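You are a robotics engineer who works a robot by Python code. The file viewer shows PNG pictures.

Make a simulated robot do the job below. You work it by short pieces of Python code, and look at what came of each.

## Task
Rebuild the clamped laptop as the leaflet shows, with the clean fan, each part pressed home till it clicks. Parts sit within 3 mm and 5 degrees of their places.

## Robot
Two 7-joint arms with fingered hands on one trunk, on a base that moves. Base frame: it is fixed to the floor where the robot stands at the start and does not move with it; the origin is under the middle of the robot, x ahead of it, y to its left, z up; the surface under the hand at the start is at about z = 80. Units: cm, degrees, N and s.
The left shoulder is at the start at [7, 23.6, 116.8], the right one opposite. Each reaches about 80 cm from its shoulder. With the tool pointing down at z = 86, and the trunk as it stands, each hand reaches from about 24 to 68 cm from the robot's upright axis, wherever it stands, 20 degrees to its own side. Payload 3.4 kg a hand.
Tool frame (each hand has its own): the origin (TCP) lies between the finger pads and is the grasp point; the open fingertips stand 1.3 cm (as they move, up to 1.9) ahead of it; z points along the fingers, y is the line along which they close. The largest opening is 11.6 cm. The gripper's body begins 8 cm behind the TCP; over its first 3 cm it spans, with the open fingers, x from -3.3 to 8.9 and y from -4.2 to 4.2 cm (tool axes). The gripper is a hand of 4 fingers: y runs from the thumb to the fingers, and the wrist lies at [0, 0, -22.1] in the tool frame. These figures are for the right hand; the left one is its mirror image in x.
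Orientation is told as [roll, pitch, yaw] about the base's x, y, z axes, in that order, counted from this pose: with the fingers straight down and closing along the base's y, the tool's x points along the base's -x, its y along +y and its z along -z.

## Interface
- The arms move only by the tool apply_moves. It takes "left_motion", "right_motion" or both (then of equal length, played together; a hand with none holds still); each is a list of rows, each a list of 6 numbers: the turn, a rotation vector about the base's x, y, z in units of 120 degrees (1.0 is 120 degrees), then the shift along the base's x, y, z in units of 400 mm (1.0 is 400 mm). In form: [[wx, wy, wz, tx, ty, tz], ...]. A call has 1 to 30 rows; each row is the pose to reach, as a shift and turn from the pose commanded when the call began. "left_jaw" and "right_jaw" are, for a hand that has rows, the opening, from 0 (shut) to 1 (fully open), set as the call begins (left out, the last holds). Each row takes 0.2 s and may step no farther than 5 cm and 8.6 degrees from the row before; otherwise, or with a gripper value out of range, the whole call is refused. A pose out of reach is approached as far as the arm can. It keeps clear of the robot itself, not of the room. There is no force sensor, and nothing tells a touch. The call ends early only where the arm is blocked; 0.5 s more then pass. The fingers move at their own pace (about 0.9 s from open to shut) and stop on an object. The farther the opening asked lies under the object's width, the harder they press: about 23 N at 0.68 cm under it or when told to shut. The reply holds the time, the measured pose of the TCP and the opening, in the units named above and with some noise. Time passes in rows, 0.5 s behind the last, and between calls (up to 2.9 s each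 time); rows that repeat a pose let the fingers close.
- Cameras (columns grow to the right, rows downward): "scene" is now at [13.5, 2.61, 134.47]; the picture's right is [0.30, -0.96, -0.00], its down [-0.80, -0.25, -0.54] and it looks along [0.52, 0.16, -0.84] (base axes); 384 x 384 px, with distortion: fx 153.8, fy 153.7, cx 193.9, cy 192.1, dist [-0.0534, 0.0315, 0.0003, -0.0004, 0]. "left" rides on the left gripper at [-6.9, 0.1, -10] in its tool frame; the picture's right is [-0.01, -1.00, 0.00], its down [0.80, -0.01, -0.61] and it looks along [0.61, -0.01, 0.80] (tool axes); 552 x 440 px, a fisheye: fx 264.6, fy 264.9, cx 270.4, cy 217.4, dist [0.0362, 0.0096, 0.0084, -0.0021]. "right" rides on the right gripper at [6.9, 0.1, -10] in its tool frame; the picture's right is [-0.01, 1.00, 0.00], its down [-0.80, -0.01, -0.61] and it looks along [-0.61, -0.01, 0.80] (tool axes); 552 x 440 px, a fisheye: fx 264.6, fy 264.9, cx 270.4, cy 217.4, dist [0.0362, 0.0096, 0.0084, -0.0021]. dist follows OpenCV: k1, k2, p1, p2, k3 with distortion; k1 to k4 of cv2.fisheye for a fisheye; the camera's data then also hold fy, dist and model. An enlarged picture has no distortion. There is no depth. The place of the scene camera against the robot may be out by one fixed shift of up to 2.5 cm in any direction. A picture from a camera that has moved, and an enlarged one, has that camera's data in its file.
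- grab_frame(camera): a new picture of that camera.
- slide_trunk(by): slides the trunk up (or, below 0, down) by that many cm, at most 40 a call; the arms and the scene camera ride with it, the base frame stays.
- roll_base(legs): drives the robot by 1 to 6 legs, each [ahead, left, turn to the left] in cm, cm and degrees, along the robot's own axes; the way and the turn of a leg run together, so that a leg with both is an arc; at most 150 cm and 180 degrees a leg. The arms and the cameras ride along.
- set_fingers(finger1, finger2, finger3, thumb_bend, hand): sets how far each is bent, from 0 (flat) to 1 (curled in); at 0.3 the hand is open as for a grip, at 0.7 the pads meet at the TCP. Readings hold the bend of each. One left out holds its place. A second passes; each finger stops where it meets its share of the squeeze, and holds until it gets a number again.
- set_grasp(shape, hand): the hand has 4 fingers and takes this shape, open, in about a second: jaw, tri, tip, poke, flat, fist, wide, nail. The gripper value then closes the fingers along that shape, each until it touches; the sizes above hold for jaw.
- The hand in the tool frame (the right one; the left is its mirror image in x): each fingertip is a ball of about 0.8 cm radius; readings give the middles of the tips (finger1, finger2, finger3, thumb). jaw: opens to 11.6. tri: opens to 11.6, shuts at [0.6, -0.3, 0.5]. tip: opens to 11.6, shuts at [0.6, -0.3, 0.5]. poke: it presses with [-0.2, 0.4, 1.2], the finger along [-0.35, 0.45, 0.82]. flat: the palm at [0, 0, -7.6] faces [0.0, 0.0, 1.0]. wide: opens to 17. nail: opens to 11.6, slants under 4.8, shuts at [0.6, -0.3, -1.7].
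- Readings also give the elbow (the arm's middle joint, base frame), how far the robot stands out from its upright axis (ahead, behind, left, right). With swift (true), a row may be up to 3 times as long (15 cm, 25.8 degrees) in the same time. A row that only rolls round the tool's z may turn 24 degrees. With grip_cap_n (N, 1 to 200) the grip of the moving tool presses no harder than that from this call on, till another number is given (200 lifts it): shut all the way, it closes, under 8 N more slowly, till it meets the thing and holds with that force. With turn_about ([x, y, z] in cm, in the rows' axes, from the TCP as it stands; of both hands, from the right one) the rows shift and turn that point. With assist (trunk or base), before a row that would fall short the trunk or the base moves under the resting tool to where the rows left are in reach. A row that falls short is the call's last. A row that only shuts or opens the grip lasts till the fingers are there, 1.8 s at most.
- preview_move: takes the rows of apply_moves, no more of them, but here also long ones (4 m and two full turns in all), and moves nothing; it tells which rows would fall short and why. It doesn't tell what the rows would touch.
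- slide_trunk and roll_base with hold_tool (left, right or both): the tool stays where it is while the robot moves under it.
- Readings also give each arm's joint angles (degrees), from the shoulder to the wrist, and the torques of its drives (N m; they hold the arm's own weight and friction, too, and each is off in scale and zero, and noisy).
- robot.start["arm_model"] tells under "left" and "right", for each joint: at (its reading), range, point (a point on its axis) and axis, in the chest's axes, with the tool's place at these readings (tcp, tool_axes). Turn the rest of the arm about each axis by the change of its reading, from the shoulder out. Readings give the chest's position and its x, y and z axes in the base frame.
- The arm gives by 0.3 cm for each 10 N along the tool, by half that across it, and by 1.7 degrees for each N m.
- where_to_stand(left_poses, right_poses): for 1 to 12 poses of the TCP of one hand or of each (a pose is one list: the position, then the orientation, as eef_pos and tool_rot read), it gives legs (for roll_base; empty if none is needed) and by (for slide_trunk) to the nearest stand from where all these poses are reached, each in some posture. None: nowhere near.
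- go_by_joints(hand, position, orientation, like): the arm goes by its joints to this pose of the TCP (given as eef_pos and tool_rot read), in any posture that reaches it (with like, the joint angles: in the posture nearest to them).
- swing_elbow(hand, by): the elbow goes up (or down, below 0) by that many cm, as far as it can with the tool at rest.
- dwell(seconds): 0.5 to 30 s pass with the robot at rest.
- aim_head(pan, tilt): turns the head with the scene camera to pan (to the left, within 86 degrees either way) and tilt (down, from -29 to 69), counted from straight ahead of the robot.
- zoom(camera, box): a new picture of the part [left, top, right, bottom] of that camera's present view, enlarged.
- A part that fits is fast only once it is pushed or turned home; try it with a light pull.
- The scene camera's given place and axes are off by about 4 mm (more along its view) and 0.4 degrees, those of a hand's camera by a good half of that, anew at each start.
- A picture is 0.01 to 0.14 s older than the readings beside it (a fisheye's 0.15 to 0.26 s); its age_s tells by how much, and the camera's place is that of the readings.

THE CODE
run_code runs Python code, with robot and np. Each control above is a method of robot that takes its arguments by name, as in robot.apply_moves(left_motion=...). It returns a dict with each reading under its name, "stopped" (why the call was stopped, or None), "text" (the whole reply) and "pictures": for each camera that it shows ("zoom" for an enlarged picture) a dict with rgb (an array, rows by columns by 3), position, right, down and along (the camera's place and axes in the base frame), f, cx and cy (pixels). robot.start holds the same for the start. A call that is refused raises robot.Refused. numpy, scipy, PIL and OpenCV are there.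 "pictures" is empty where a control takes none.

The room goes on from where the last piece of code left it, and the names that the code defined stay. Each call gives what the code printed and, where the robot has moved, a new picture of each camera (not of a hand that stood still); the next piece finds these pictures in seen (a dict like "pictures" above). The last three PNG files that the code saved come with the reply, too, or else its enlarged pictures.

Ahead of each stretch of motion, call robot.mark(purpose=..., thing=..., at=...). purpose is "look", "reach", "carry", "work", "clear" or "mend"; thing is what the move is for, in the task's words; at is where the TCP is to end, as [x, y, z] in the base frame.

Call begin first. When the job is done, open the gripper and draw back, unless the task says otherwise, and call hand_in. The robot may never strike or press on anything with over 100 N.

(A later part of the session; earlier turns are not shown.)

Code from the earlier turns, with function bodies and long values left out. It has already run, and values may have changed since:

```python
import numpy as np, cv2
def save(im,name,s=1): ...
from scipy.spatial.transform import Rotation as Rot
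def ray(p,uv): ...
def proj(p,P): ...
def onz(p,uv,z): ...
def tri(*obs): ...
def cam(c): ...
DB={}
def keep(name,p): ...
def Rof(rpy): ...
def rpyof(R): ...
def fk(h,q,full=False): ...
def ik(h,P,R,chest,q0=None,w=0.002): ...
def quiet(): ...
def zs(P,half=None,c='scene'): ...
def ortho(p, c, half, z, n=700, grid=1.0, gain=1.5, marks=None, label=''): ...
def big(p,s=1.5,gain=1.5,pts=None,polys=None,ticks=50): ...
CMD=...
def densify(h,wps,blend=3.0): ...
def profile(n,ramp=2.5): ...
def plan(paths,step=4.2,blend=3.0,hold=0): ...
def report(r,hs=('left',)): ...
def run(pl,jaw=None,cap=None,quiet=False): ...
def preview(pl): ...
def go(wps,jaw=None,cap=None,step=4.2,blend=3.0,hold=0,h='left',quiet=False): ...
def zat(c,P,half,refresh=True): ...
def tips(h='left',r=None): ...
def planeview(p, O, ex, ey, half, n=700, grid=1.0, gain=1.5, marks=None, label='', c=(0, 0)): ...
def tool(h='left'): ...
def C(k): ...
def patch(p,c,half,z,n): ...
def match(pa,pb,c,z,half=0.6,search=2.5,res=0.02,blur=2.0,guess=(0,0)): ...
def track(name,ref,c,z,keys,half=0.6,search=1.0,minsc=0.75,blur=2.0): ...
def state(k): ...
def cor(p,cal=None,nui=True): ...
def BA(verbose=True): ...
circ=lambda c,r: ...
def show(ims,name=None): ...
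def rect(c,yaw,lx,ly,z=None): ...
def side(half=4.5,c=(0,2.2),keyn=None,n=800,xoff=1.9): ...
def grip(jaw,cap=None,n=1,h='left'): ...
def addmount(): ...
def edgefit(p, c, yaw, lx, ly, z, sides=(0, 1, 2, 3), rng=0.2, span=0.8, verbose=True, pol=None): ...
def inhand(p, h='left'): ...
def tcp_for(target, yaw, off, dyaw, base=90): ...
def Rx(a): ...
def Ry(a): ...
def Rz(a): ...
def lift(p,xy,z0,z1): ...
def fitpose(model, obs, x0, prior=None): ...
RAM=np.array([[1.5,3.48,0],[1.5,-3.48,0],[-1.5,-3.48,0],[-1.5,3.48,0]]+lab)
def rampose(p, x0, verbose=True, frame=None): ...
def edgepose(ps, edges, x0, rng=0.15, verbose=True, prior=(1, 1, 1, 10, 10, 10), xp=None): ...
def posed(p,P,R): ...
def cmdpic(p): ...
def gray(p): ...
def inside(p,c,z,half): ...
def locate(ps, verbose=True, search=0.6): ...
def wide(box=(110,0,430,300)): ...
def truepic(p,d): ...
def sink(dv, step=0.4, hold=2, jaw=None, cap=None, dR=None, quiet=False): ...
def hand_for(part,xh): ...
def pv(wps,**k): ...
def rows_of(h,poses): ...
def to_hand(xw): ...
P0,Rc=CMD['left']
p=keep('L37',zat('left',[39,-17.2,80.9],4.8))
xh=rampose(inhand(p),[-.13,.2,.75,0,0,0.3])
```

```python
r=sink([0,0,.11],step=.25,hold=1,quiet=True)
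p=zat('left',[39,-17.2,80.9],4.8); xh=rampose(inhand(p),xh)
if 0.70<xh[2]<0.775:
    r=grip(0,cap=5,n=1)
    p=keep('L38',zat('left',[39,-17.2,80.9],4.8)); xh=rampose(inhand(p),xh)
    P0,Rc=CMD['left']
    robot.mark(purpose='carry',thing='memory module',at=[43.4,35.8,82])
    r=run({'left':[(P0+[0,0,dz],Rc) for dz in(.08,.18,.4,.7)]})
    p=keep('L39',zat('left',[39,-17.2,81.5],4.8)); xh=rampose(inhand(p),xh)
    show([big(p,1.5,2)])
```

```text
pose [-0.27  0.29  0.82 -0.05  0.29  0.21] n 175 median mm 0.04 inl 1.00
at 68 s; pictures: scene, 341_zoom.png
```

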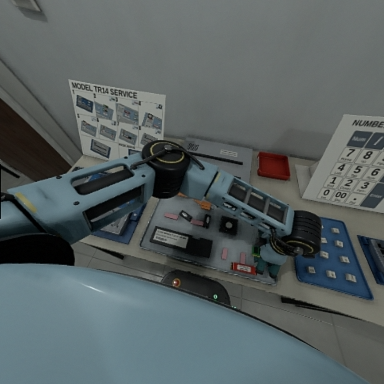

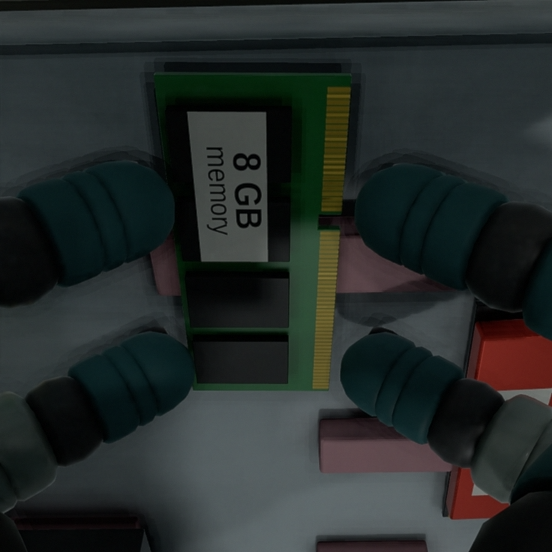

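```python
r=sink([-.1,0.03,.09],step=.25,hold=1,quiet=True)
p=zat('left',[39,-17.2,80.9],4.8); xh=rampose(inhand(p),xh)
if 0.70<xh[2]<0.785:
    r=grip(0,cap=5,n=1)
    p=keep('L38',zat('left',[39,-17.2,80.9],4.8)); xh=rampose(inhand(p),xh)
    P0,Rc=CMD['left']
    robot.mark(purpose='carry',thing='memory module',at=[43.4,35.8,82])
    r=run({'left':[(P0+[0,0,dz],Rc) for dz in(.05,.12,.35,.65)]})
    p=keep('L39',zat('left',[39,-17.2,81.5],4.8)); xh=rampose(inhand(p),xh)
    show([big(p,1.5,2)])
```

```text
pose [-0.13  0.23  0.72 -0.03  0.02  0.19] n 175 median mm 0.04 inl 1.00
left t 70.1 stopped None pos [38.95, -17.29, 80.25] rot [0.1, 0.0, -89.7] w 1.75 | err [-0.1  -0.23  0.04]
   tips [[-1.99, 1.65, -1.67], [1.93, 1.65, -1.73], [1.91, -1.72, -1.76], [-1.97, -1.65, -1.68]] bend [0.69, 0.69, 0.69, 0.48]
   q [72.9, -17.4, -103.1, 79.0, -104.9, 79.4, -80.0] tq [5.92, -4.87, 6.49, 0.05, -0.15, 0.03, 0.08]
pose [-0.12  0.2   0.54 -0.21  0.13  0.63] n 144 median mm 0.04 inl 0.99
left t 71.3 stopped None pos [39.03, -17.24, 80.92] rot [0.2, 0.0, -89.7] w 1.78 | err [-0.02 -0.18  0.06]
   tips [[-1.85, 1.76, -1.66], [1.93, 1.65, -1.73], [1.91, -1.72, -1.76], [-1.97, -1.65, -1.68]] bend [0.69, 0.69, 0.69, 0.48]
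   q [73.5, -17.1, -102.5, 79.8, -104.5, 79.9, -79.7] tq [6.56, -4.04, 7.06, 0.25, -0.03, 0.04, 0.01]
pose [-0.11  0.21  0.64  0.17  0.28  0.37] n 144 median mm 0.04 inl 0.98
at 71 s; pictures: scene, left, v045.png
```

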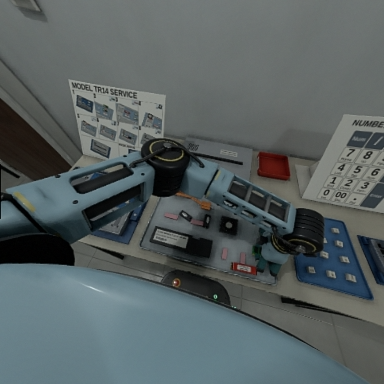

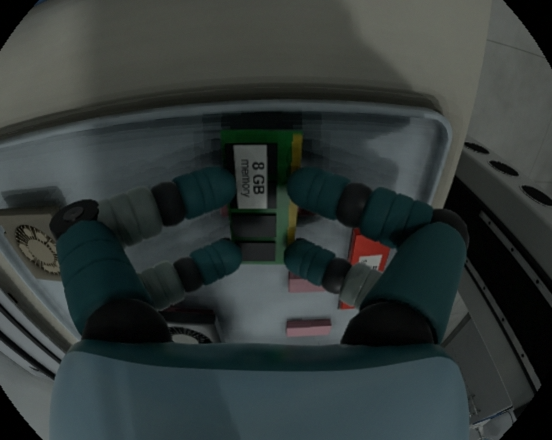

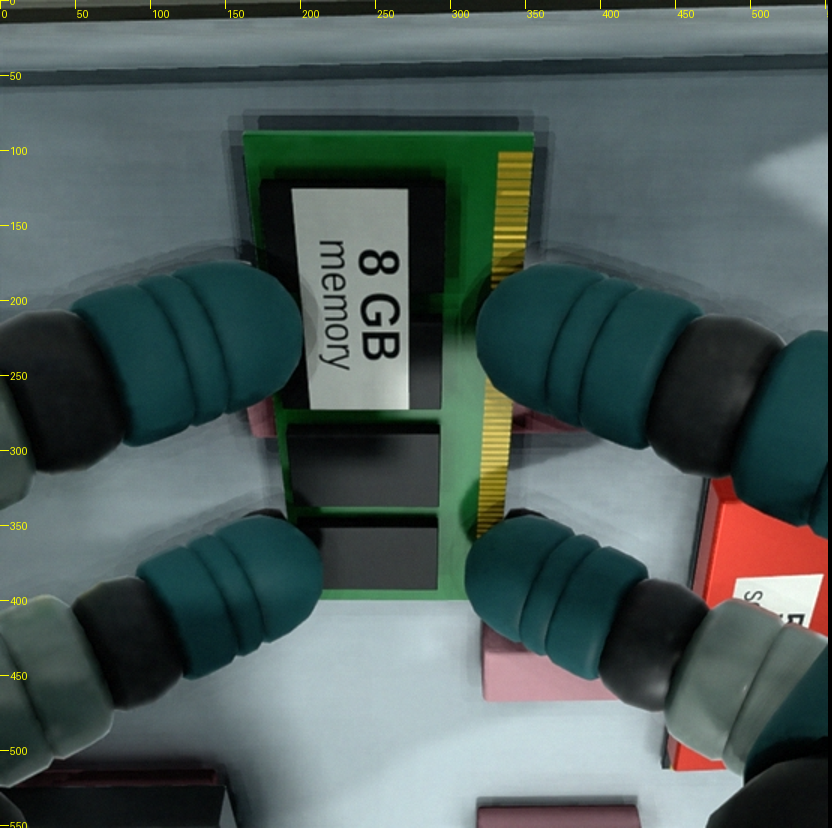

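```python
xh0=np.array([-.11,.21,.68,0,0,.3])
Pe,Re=hand_for([43.33,36.0,82.72,0,0,3.76],xh0); Pe=Pe+[.1,.02,0]; print(Pe,rpyof(Re))
P0,Rc=CMD['left']
dy=np.cumsum([0.3,1.8,3.6,4.75,4.88,4.88,4.88,4.88,4.88,4.88,4.88,4.3,2.7,1.1,0.15]); u=dy/dy[-1]
zs_=[81.7,82.55,83.0,83.2,83.3,83.4,83.5,83.6,83.7,83.75,83.8,83.75,83.35,82.5,Pe[2]]
da=np.cumsum([0,6,14,18,19,19,19,19,19,19,17,10,4,0,0.]); tot=(rpyof(Re)[2]-rpyof(Rc)[2])%360; da=da/da[-1]*tot
poses=[(np.r_[P0[:2]+(Pe[:2]-P0[:2])*u[i],zs_[i]],Rz(da[i])@Rc) for i in range(15)]; poses+=[poses[-1]]
print(tot,np.linalg.norm(np.diff([P0]+[q[0] for q in poses],axis=0),axis=1).max(),rpyof(poses[-1][1]))
try:
    r=run({'left':poses})
    p=keep('L40',zat('left',[43.3,36,82.6],4.8)); xh=rampose(inhand(p),xh0); d=locate(cmdpic(wide())); tp=truepic(p,d); xw=rampose(tp,[43.33,36,82.7,0,0,3.76])
    show([ortho(tp,[43.3,36],4.6,82.25,n=920,grid=.5,gain=2,marks=[rect((43.33,36.0),3.76,3.0,6.96)])])
except robot.Refused as e: print('refused',e)
```

```text
[43.55 35.82 82.04] [ 0.    0.   93.46]
182.9705736224838 4.900176205261563 [ 0.    0.   93.46]
refused row 3 steps farther than a row can; nothing moved
at 71 s; pictures: scene
```

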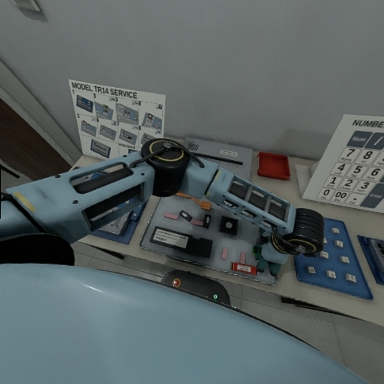

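```python
r=robot.apply_moves(left_motion=rows_of('left',poses),swift=True); CMD['left']=poses[-1]; report(r)
p=keep('L40',zat('left',[43.3,36,82.6],4.8)); xh=rampose(inhand(p),xh0); d=locate(cmdpic(wide()))
if d is not None:
    tp=truepic(p,d); xw=rampose(tp,[43.33,36,82.7,0,0,3.76])
    show([ortho(tp,[43.3,36],4.6,82.25,n=920,grid=.5,gain=2,marks=[rect((43.33,36.0),3.76,3.0,6.96)])])
```

```text
left t 75.1 stopped None pos [43.41, 35.7, 82.22] rot [0.3, 0.1, 93.4] w 0.02 | err [-0.14 -0.12  0.18]
   tips [[-1.87, 0.62, -1.77], [1.85, 0.6, -1.74], [1.89, -0.57, -1.67], [-1.87, -0.63, -1.78]] bend [0.76, 0.76, 0.76, 0.55]
   q [61.9, 90.3, -87.6, 125.4, -105.3, 69.3, 41.4] tq [3.14, 3.35, 5.72, 0.26, -0.11, -0.01, 0.03]
pose [-0.15  1.11  1.37 17.39 15.05  1.6 ] n 77 median mm 0.12 inl 0.82
TCP true-cmd [-0.18  0.12  0.08] yaw 0.08 n 51 inl 50
pose [43.32 37.92 85.34 23.66 37.52 19.03] n 46 median mm 0.13 inl 0.80
at 75 s; pictures: scene, left, v046.png
```

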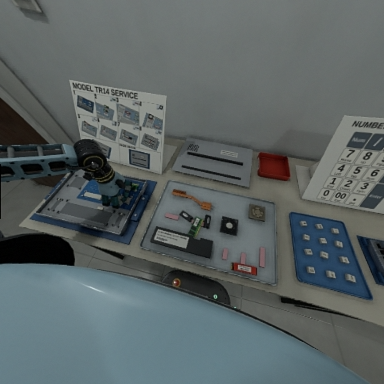

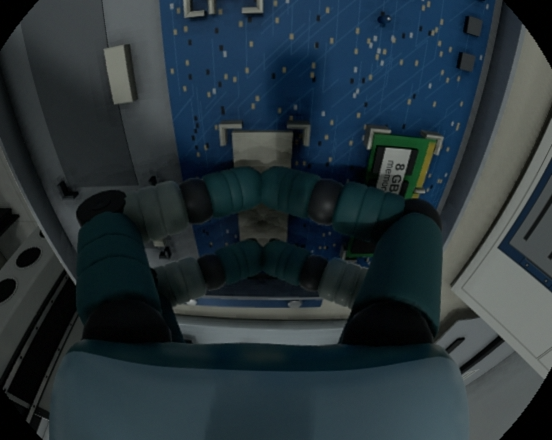

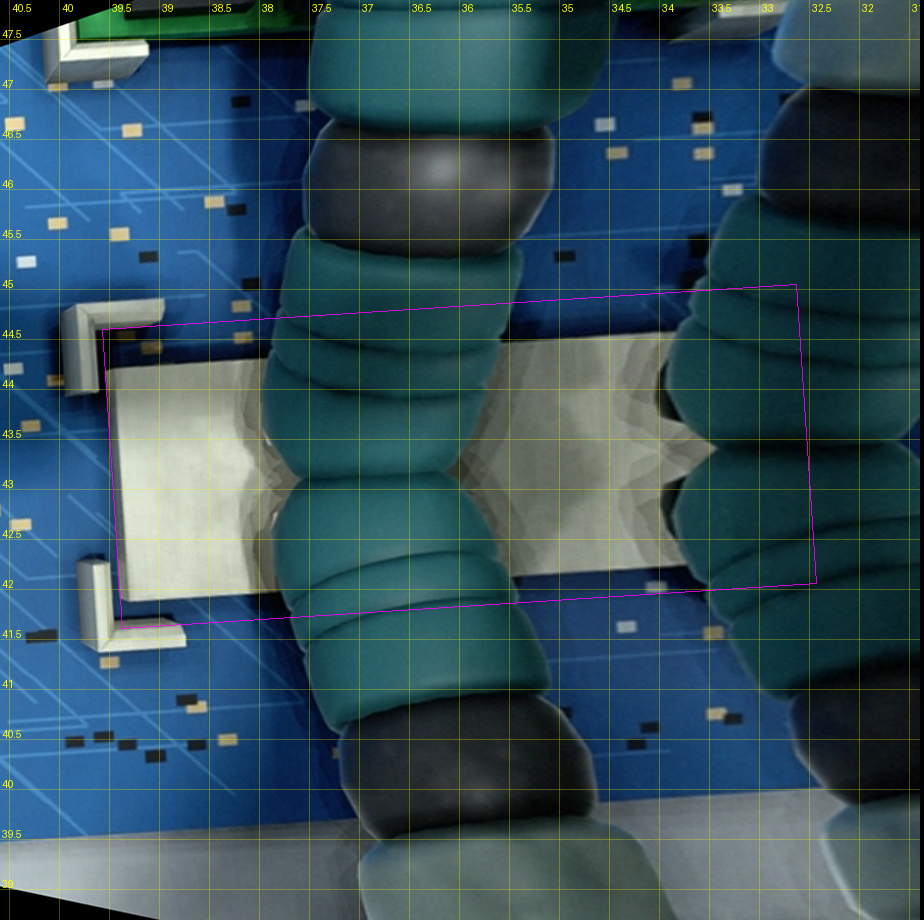

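```python
s=keep('S41',zat('scene',[41,6,81],10.5)); a=keep('R41',zat('right',[41,6,81],7))
show([big(s,2.3,1.6),big(a,1.6,1.8)])
```

```text
at 75 s; pictures: v047.png
```

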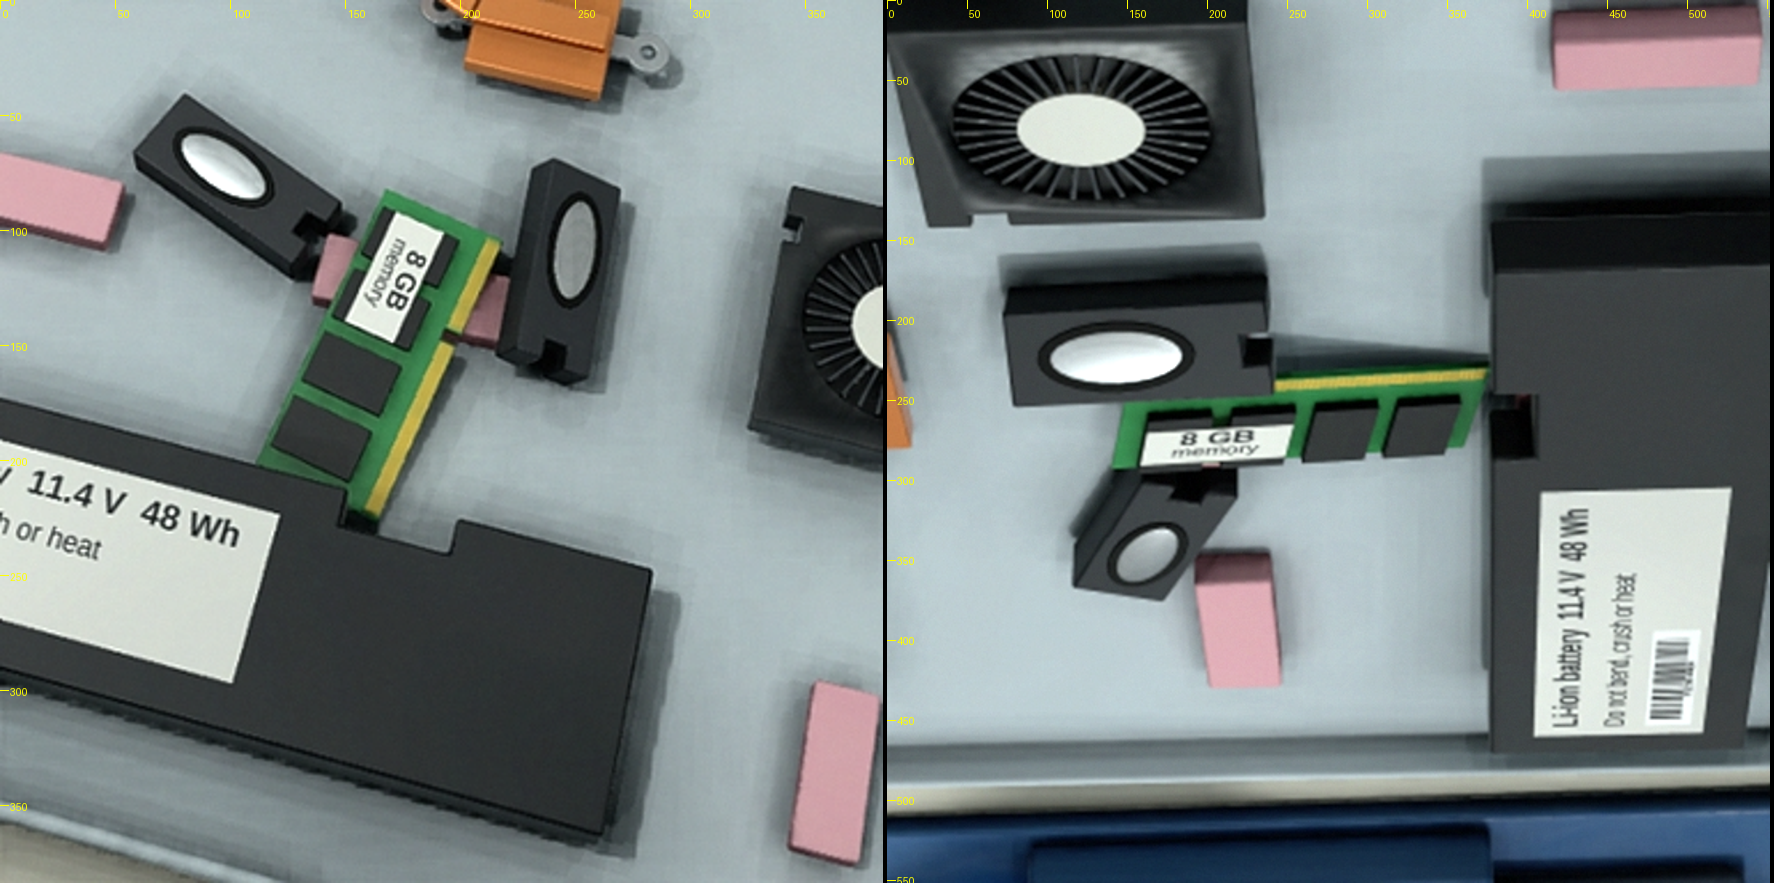

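```python
P,R=tool()
a=zat('left',P+R@np.array([1.9,0,-.9]),1.7)
k=C('R2_tip'); uv=proj(DB['R2_tip'],np.array([52.3,-5.13,88.07])+Rof([0,0,92.6])@np.array([1.9,-2.6,-.8]))[0]
def crop(p,uv,h,s,g=2.5):
    im=p['rgb'][int(uv[1]-h):int(uv[1]+h),int(uv[0]-h):int(uv[0]+h)]; im=cv2.resize(im,None,fx=s,fy=s,interpolation=cv2.INTER_CUBIC)
    return (255*np.clip(im/255.*g,0,1)**.7).astype(np.uint8)
show([crop(a,(276,276),270,1.5),crop(DB['R2_tip'],(175,240),70,5),crop(DB['L2_tip'],(90,230),70,5)])
```

```text
at 75 s; pictures: none, as the robot has not moved
```

View /workdir/runs/start0/v048.png

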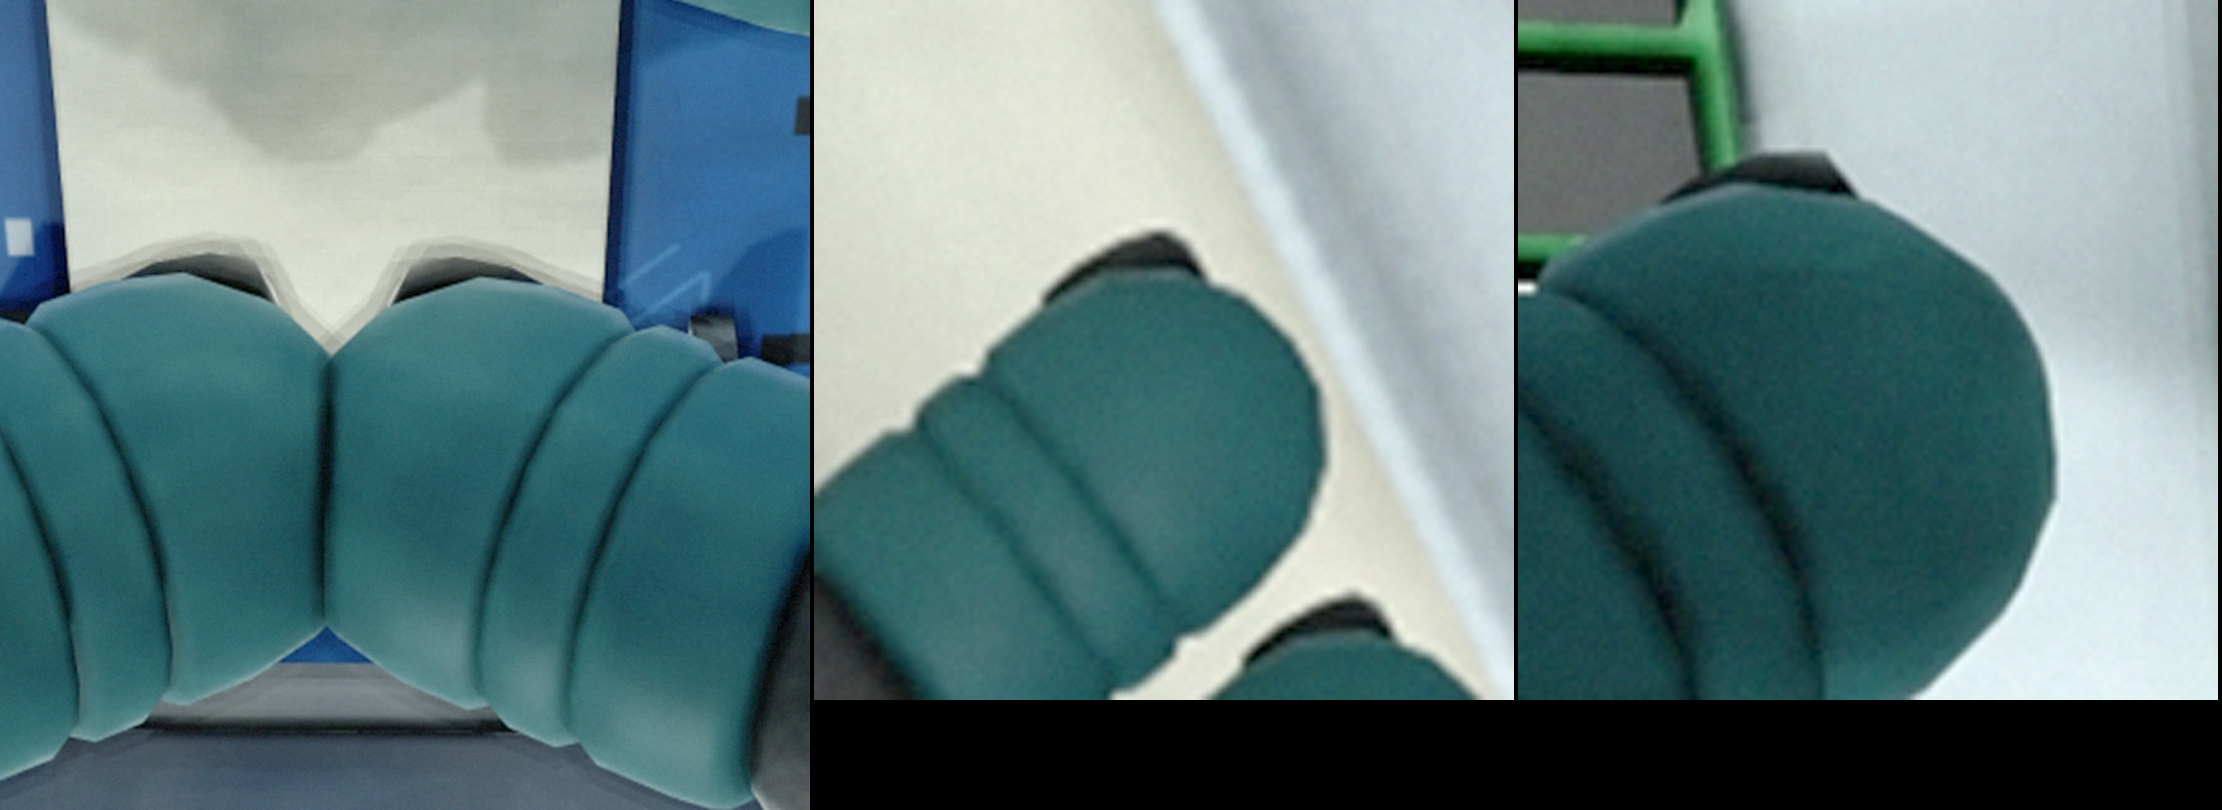

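```python
ps,pa=C('S41'),C('R41')
S=lambda u,v:np.array([u,v])/2.3-.28
Rr_=lambda u,v:np.array([u-887,v])/1.6-.19
obs=[(ps,0,S(501,238)),(ps,3,S(388,190)),(ps,4,S(445,231)),(ps,5,S(391,345)),(ps,6,S(344,322)),(ps,7,S(399,210)),(pa,4,Rr_(1150,432)),(pa,5,Rr_(1292,424)),(pa,6,Rr_(1287,458)),(pa,7,Rr_(1141,465)),(pa,3,Rr_(1114,469)),(pa,2,Rr_(1465,447)),(pa,1,Rr_(1487,369))]
xB=fitpose(RAM,obs,[41.3,6.3,80.6,8,0,-98])
Rb=Rot.from_euler('xyz',xB[3:],degrees=True).as_matrix(); print(RAM[:4]@Rb.T+xB[:3])
for n,a,b in (('spk1 top far-left',S(553,158),Rr_(1013,406)),('spk1 top far-right',S(620,189),Rr_(1005,314)),('spk1 near-right',S(588,377),Rr_(1270,304)),('spk1 near-left',S(522,363),Rr_(1276,394)),('spk2 far-left(top)',S(185,95),Rr_(1075,586)),('spk2 near-left',S(134,152),Rr_(1164,600)),('spk2 far-right',S(340,205),Rr_(1137,478)),('spk2 near-right',S(309,262),Rr_(1237,495)),('bat far-right',S(652,570),Rr_(1494,270))):
    print(n,tri((ps,a),(pa,b)))
show([ortho(ps,[42,7],9,80.7,n=900)])
```

```text
pose [ 41.32   5.87  80.89   7.52   1.34 -98.11] +- [0.01 0.01 0.01 0.22 0.47 0.23] rms mm 0.33
[[44.52  3.89 81.31]
 [37.7   4.89 80.39]
 [38.12  7.86 80.47]
 [44.95  6.86 81.38]]
spk1 top far-left (array([46.59,  3.27, 82.01]), [0.006, 0.006])
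spk1 top far-right (array([46.68,  1.6 , 81.09]), [0.014, 0.014])
spk1 near-right (array([41.93,  1.2 , 81.19]), [0.054, 0.054])
spk1 near-left (array([41.67,  2.72, 82.07]), [0.126, 0.126])
spk2 far-left(top) (array([45.95, 12.22, 81.18]), [0.011, 0.011])
spk2 near-left (array([44.16, 12.87, 81.19]), [0.021, 0.021])
spk2 far-right (array([44.45,  7.83, 81.05]), [0.066, 0.066])
spk2 near-right (array([42.62,  8.02, 81.39]), [0.057, 0.057])
bat far-right (array([38.01, -1.11, 81.9 ]), [0.006, 0.006])
at 75 s; pictures: v049.png
```

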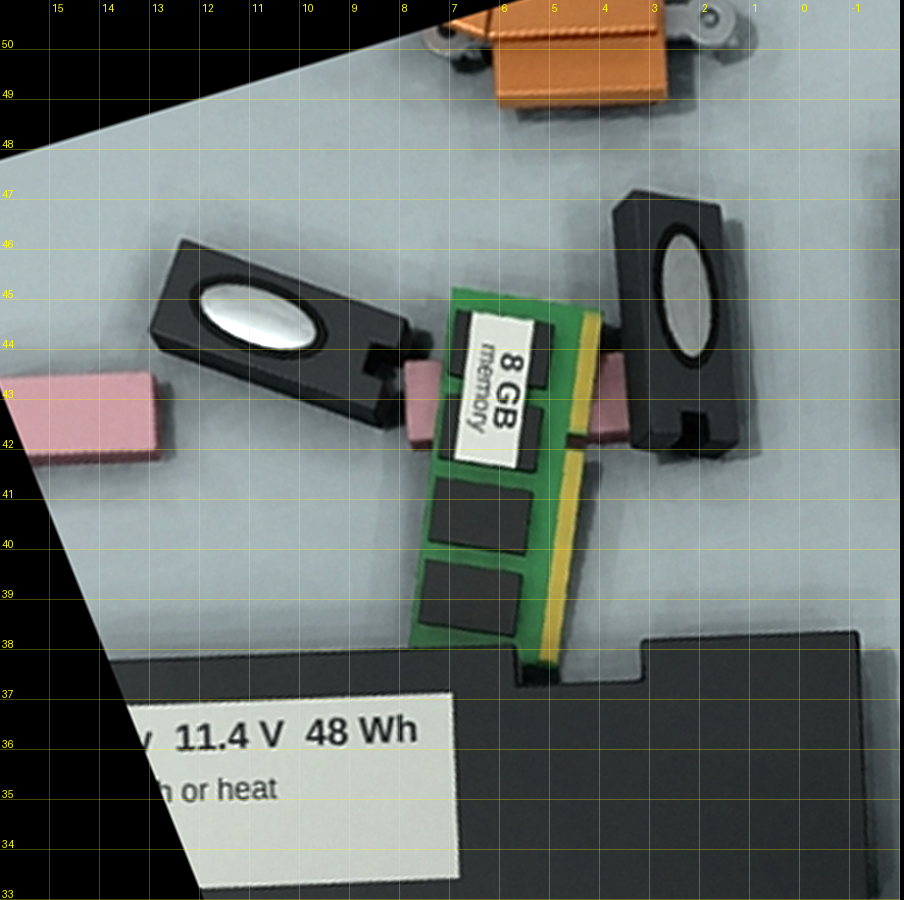

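```python
xB[4]=0.5
Pg,Rg=hand_for(xB,[.27,0,.5,0,0,0]); print(Pg,rpyof(Rg))
n=Rg@np.array([0,0,-1.])
robot.mark(purpose='mend',thing='memory module',at=Pg.tolist())
r=go([([43.3,34,85.5],[0,0,88]),([41.5,10,86],Rot.from_euler('z',12,degrees=True).as_matrix()@Rg),(Pg+n*1.5,Rg)],jaw=1.7,cap=20,step=4.2,blend=2.5,hold=2)
p=keep('L42',zat('left',xB[:3],4.8)); xc=rampose(cmdpic(p),xB); print(to_hand(xc))
show([big(p,1.6,2),ortho(cmdpic(p),xB[:2],4.5,80.9,n=880,grid=.5)])
```

```text
[41.43  6.14 80.39] [ 0.5  -7.52 -8.18]
left t 79.8 stopped None pos [41.27, 5.99, 81.86] rot [0.5, -7.5, -8.1] w 1.62 | err [ 0.04 -0.16 -0.02]
   tips [[-1.96, 1.67, -1.73], [1.87, 1.67, -1.69], [1.88, -1.62, -1.8], [-1.89, -1.58, -1.69]] bend [0.7, 0.7, 0.7, 0.48]
   q [68.7, 34.1, -98.9, 129.0, -124.5, 85.8, -0.1] tq [6.36, -1.12, 5.63, 1.71, -0.23, -0.07, -0.05]
pose [ 41.4    5.7   80.78   8.35  -0.36 -97.85] n 96 median mm 0.06 inl 0.94
[ 0.43  0.09 -1.11  0.83 -0.82  0.37]
at 80 s; pictures: scene, left, v050.png
```

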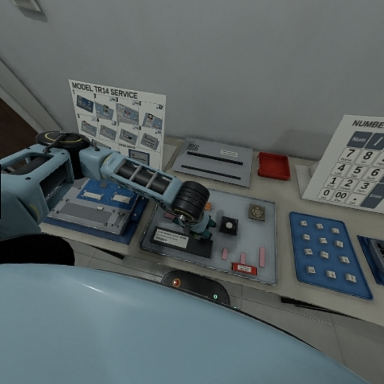

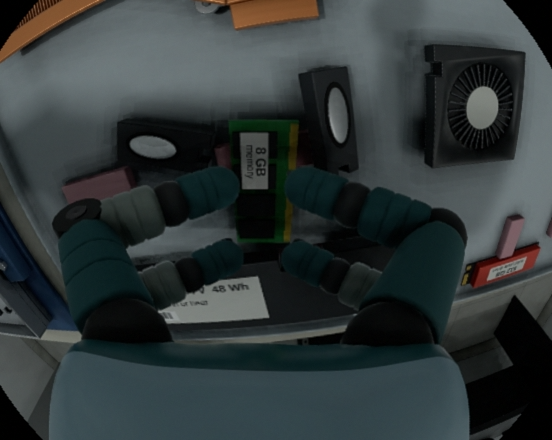

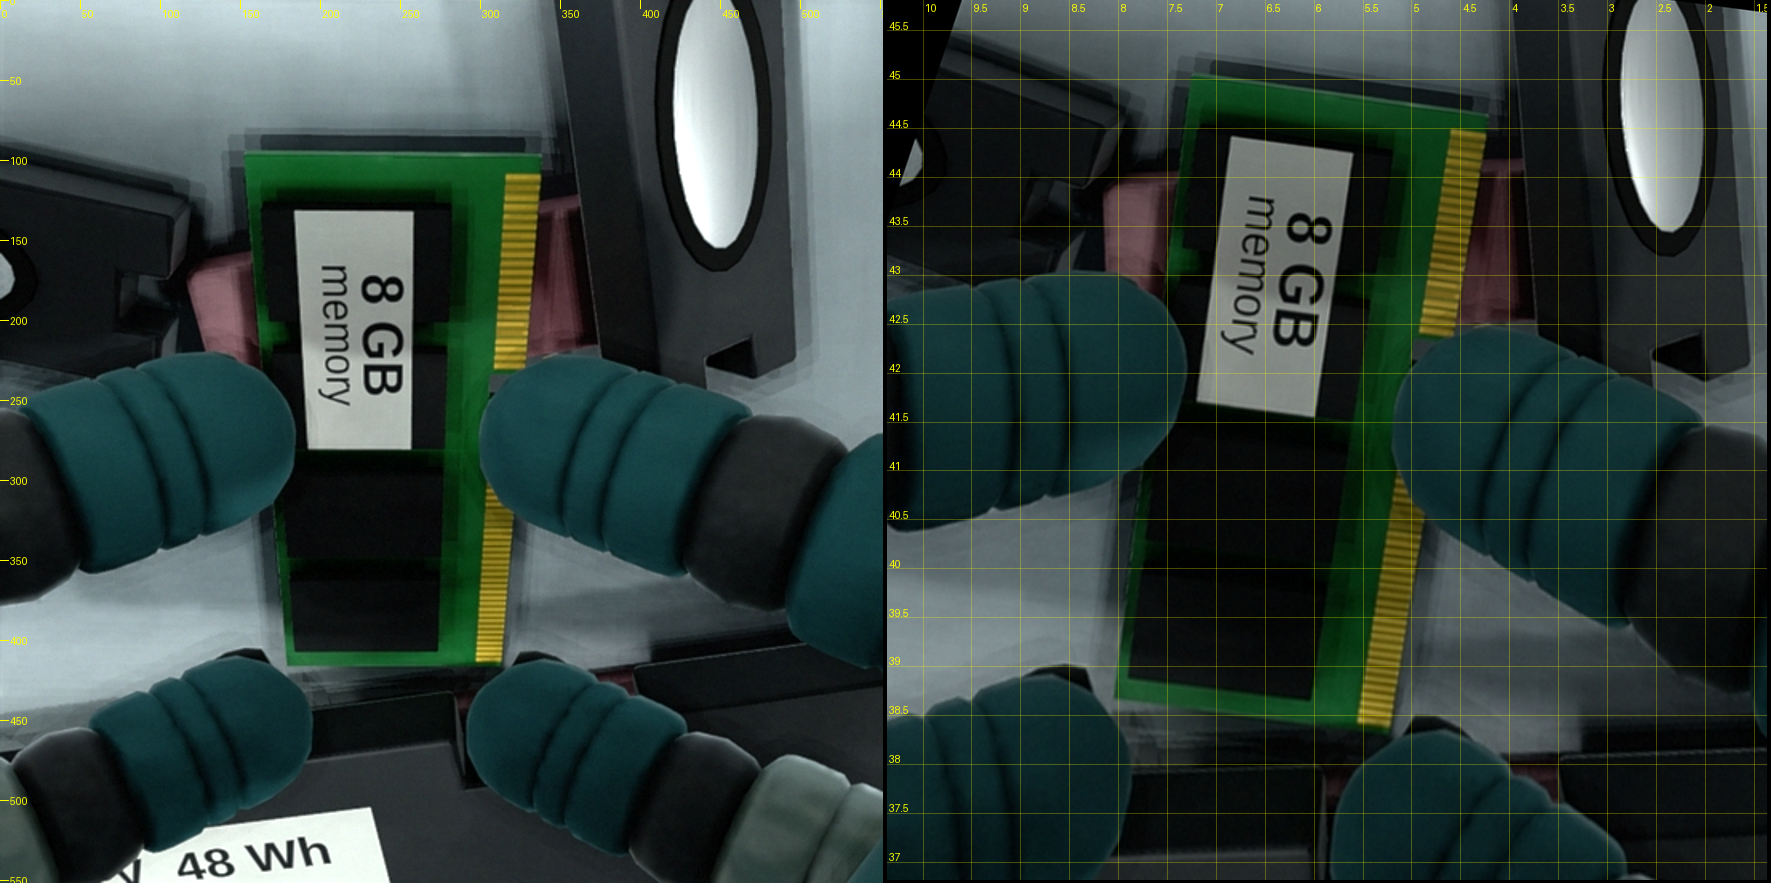

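```python
def fit_px(p,px,x0,s):
    px=np.array(px)/s-(.5-.5/s); x=fitpose(RAM,[(p,i,px[i]) for i in range(8)],x0); return rampose(p,x)
xh=fit_px(inhand(p),[(541,169),(502,665),(287,665),(245,169),(413,211),(411,449),(308,449),(294,211)],[0,0,-1,0,0,0],1.6)
def step_to(xh,want,**k):
    # move the hand so that the part comes to pose `want` in the hand
    Rw=CMD['left'][1]@Rof([0,0,90]).T; Rp=Rw@Rot.from_euler('xyz',xh[3:],degrees=True).as_matrix()
    part=np.r_[CMD['left'][0]+Rw@np.array(xh[:3]),Rot.from_matrix(Rp).as_euler('xyz',degrees=True)]
    return hand_for(part,want)
Pg,Rg=step_to(xh,[.27,0,.47,0,0,0]); print(Pg,rpyof(Rg))
```

```text
pose [-0.1  -0.06 -1.33  0.1   0.46 -0.11] +- [0.01 0.03 0.05 0.46 0.67 0.14] rms mm 0.23
pose [-0.1   0.05 -1.19  0.37  1.13 -0.26] n 155 median mm 0.04 inl 0.99
[41.55  6.5  80.25] [ 1.67 -7.89 -8.45]
at 80 s; pictures: none, as the robot has not moved
```

```python
xh[4]=0.6
Pg,Rg=step_to(xh,[.27,0,.47,0,0,0]); n=Rg@np.array([0,0,-1.])
r=go([(Pg+n*.8,Rg),(Pg,Rg)],step=.6,blend=.3,hold=3)
p=keep('L43',zat('left',xB[:3],4.8)); xh=rampose(inhand(p),[.27,0,.47,0,0,0])
show([big(p,1.6,2.2),big(zat('right',xB[:3]+[0,0,.7],5),1.6,2)])
```

```text
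left t 81.4 stopped None pos [41.53, 6.42, 80.29] rot [1.2, -7.6, -8.2] w 1.62 | err [-0.02 -0.08  0.04]
   tips [[-1.96, 1.67, -1.73], [1.87, 1.67, -1.69], [1.88, -1.62, -1.8], [-1.89, -1.58, -1.69]] bend [0.7, 0.7, 0.7, 0.48]
   q [67.4, 33.9, -100.8, 127.1, -127.1, 84.6, -0.6] tq [5.81, -0.99, 5.9, 1.55, -0.19, 0.01, 0.01]
pose [ 0.35  0.09  0.54  0.04 -0.24 -0.15] n 127 median mm 0.04 inl 1.00
at 81 s; pictures: scene, left, v051.png
```

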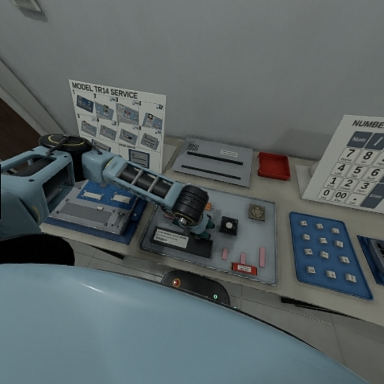

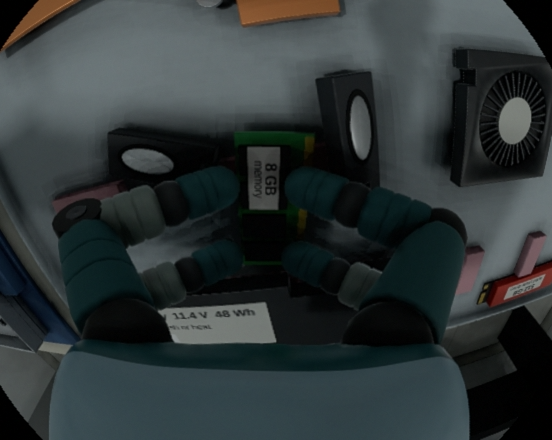

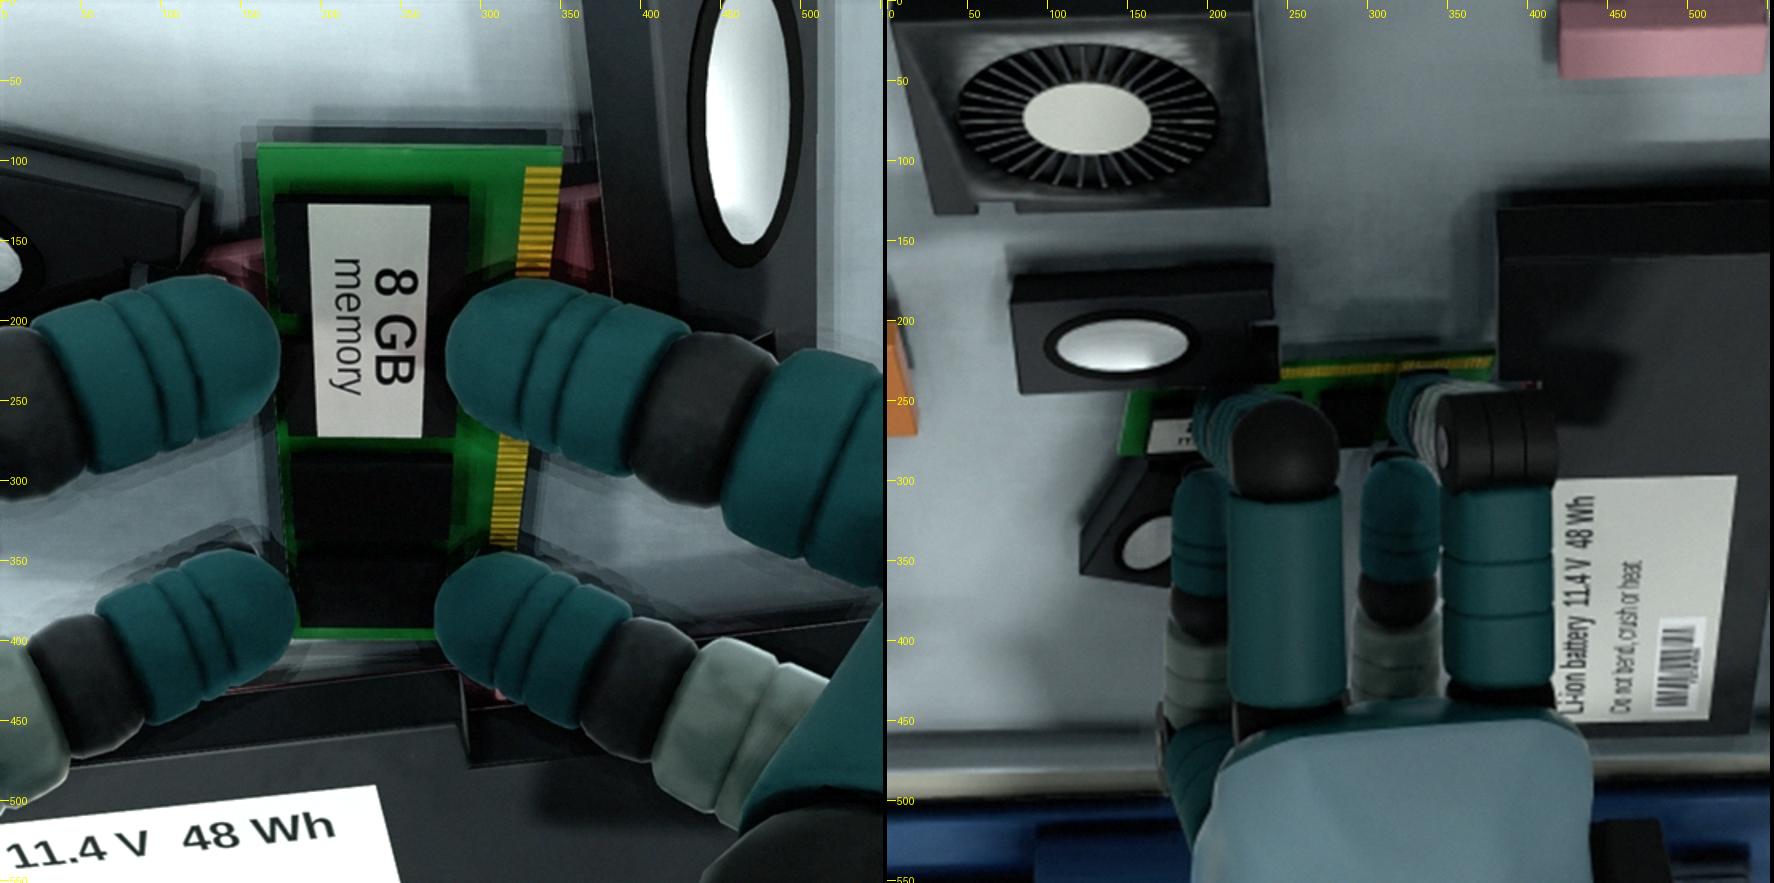

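```python
r=grip(0,cap=4,n=1)
p=keep('L44',zat('left',xB[:3],4.8)); xh=rampose(inhand(p),xh+[-.08,0,0,0,0,0])
r=sink([0,0,-.3],step=.2,hold=2)
p=keep('L45',zat('left',xB[:3],4.8)); xh=rampose(inhand(p),xh)
show([big(p,1.6,2.2)])
```

```text
left t 82.5 stopped None pos [41.52, 6.43, 80.33] rot [1.3, -7.6, -8.2] w 0.8 | err [-0.03 -0.07  0.08]
   tips [[-1.94, 1.29, -1.75], [1.89, 1.22, -1.67], [1.84, -1.29, -1.64], [-1.9, -1.19, -1.69]] bend [0.72, 0.72, 0.72, 0.48]
   q [67.5, 33.9, -100.7, 127.2, -127.1, 84.6, -0.5] tq [5.9, -1.54, 5.21, 0.77, -0.17, 0.07, 0.03]
pose [ 0.25  0.06  0.45 -0.62 -0.56  0.7 ] n 123 median mm 0.05 inl 0.89
left t 83.4 stopped None pos [41.52, 6.39, 80.27] rot [1.2, -7.9, -8.2] w 0.87 | err [-0.08 -0.11  0.32]
   tips [[-1.94, 1.29, -1.75], [1.94, 1.34, -1.73], [1.89, -1.33, -1.81], [-1.9, -1.19, -1.69]] bend [0.72, 0.72, 0.72, 0.48]
   q [67.4, 33.8, -100.8, 127.1, -127.4, 84.5, -0.5] tq [4.31, -1.43, 2.91, 0.73, 0.02, -0.21, 0.0]
pose [ 0.26  0.06  0.5  -0.52 -0.87  0.69] n 122 median mm 0.05 inl 0.90
at 83 s; pictures: scene, left, v052.png
```

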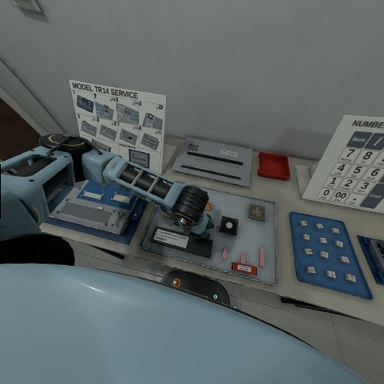

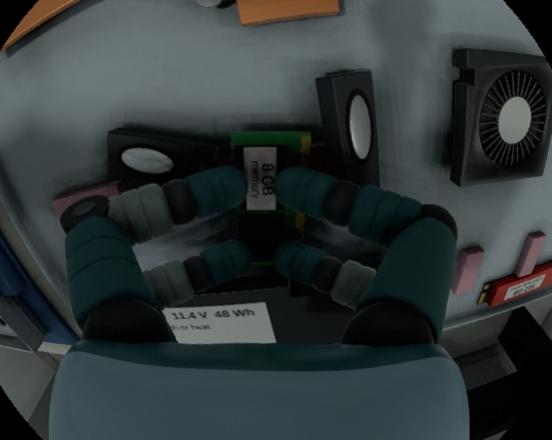

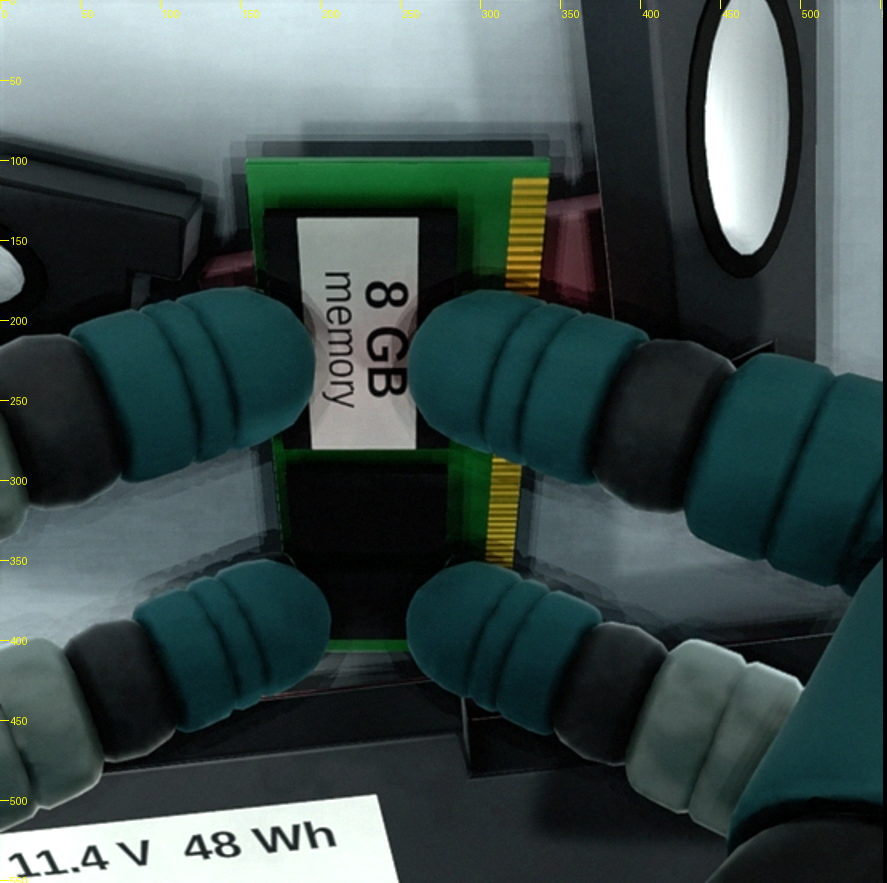

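```python
robot.mark(purpose='mend',thing='memory module',at=(CMD['left'][0]+[.3,0,.9]).tolist())
P0,Rc=CMD['left']
r=run({'left':[(P0+np.array([dx,0,dz]),Rc) for dx,dz in((0,.2),(0,.4),(.1,.65),(.3,.95))]})
p=keep('L46',zat('left',xB[:3]+[.3,0,.6],4.8)); xh=rampose(inhand(p),xh)
show([big(p,1.6,2.2)])
```

```text
left t 84.7 stopped None pos [41.9, 6.42, 80.85] rot [1.4, -7.7, -8.2] w 0.85 | err [ 0.   -0.08 -0.05]
   tips [[-1.94, 1.29, -1.75], [1.94, 1.34, -1.73], [1.89, -1.33, -1.81], [-1.9, -1.19, -1.69]] bend [0.72, 0.72, 0.72, 0.48]
   q [68.1, 33.9, -99.9, 127.1, -125.9, 85.0, -1.0] tq [6.24, -0.79, 6.45, 1.37, -0.11, 0.06, -0.01]
pose [ 0.25  0.07  0.5  -0.58 -0.86  0.69] n 123 median mm 0.04 inl 0.92
at 85 s; pictures: scene, left, v053.png
```

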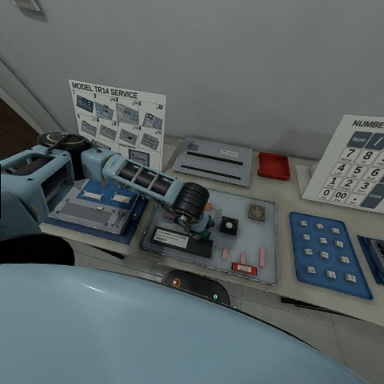

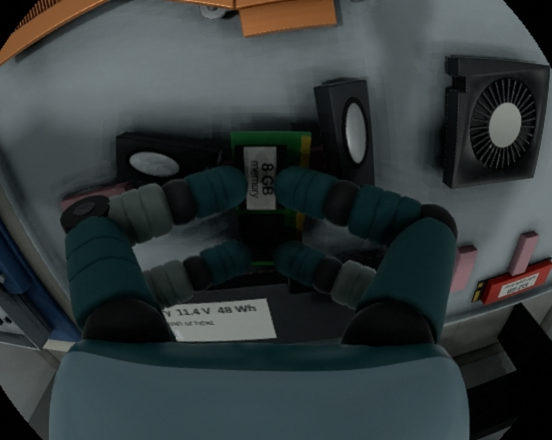

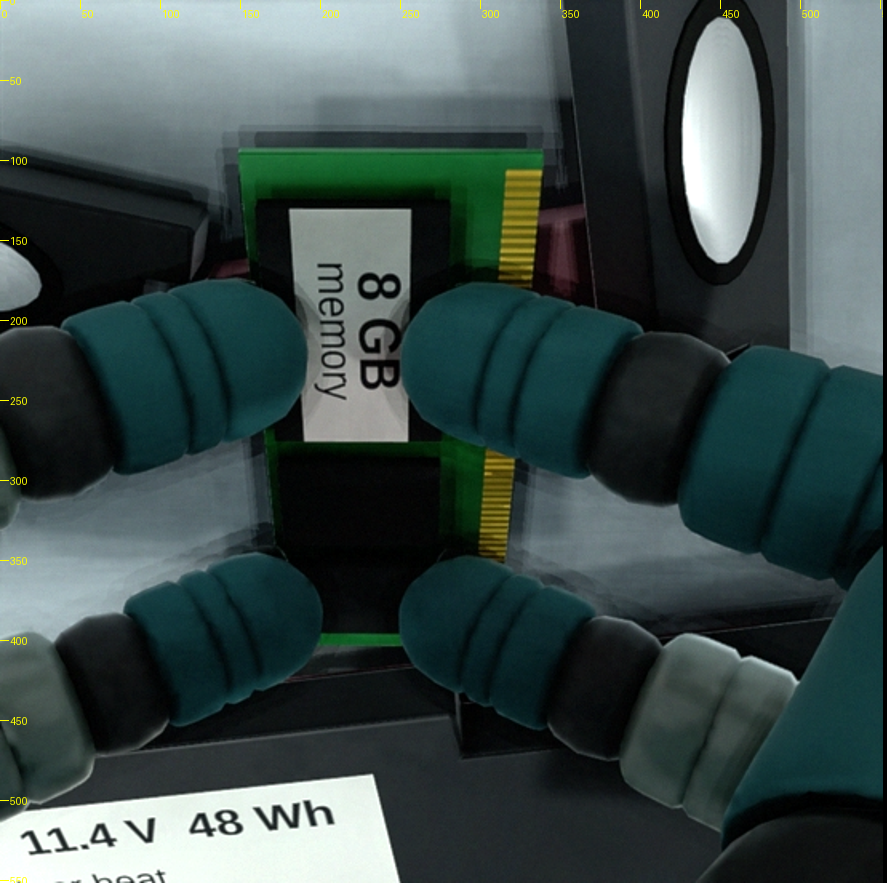

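```python
robot.mark(purpose='carry',thing='memory module',at=[46.5,16.5,81.6])
r=go([([42.6,7.2,82.0],[0,-2,-6]),([46.5,16.5,81.6],[0,0,30])],step=3.4,blend=1.0)
p=keep('L47',zat('left',CMD['left'][0]+[0,0,.5],4.8)); xh=rampose(inhand(p),xh)
print([match(inhand(DB['L45']),inhand(DB[k]),(-.15,2.6),.75,.45,.3,res=.005,blur=3) for k in('L46','L47')])
for k in('L46','L47'): print(np.round(match(inhand(DB['L45']),inhand(DB[k]),(-.15,2.7),.75,.45,.3,res=.005,blur=3)[0][:2]-(-.15,2.7),4).tolist())
show([big(p,1.6,2.2)])
```

```text
left t 87.1 stopped None pos [46.49, 16.33, 81.66] rot [-0.1, -0.1, 29.9] w 0.85 | err [-0.01 -0.17  0.06]
   tips [[-1.94, 1.29, -1.75], [1.94, 1.34, -1.73], [1.89, -1.33, -1.81], [-1.9, -1.19, -1.69]] bend [0.72, 0.72, 0.72, 0.48]
   q [68.1, 53.4, -92.2, 123.0, -112.1, 80.8, 11.6] tq [6.22, 0.94, 6.14, 0.78, -0.14, 0.01, 0.02]
pose [ 0.25  0.07  0.5  -0.67 -0.91  0.59] n 120 median mm 0.05 inl 0.90
[(array([-0.16,  2.61,  0.75]), 0.995252788066864), (array([-0.15,  2.62,  0.75]), 0.9784210324287415)]
[-0.0065, 0.0102]
[-0.0005, 0.0167]
at 87 s; pictures: scene, left, v054.png
```

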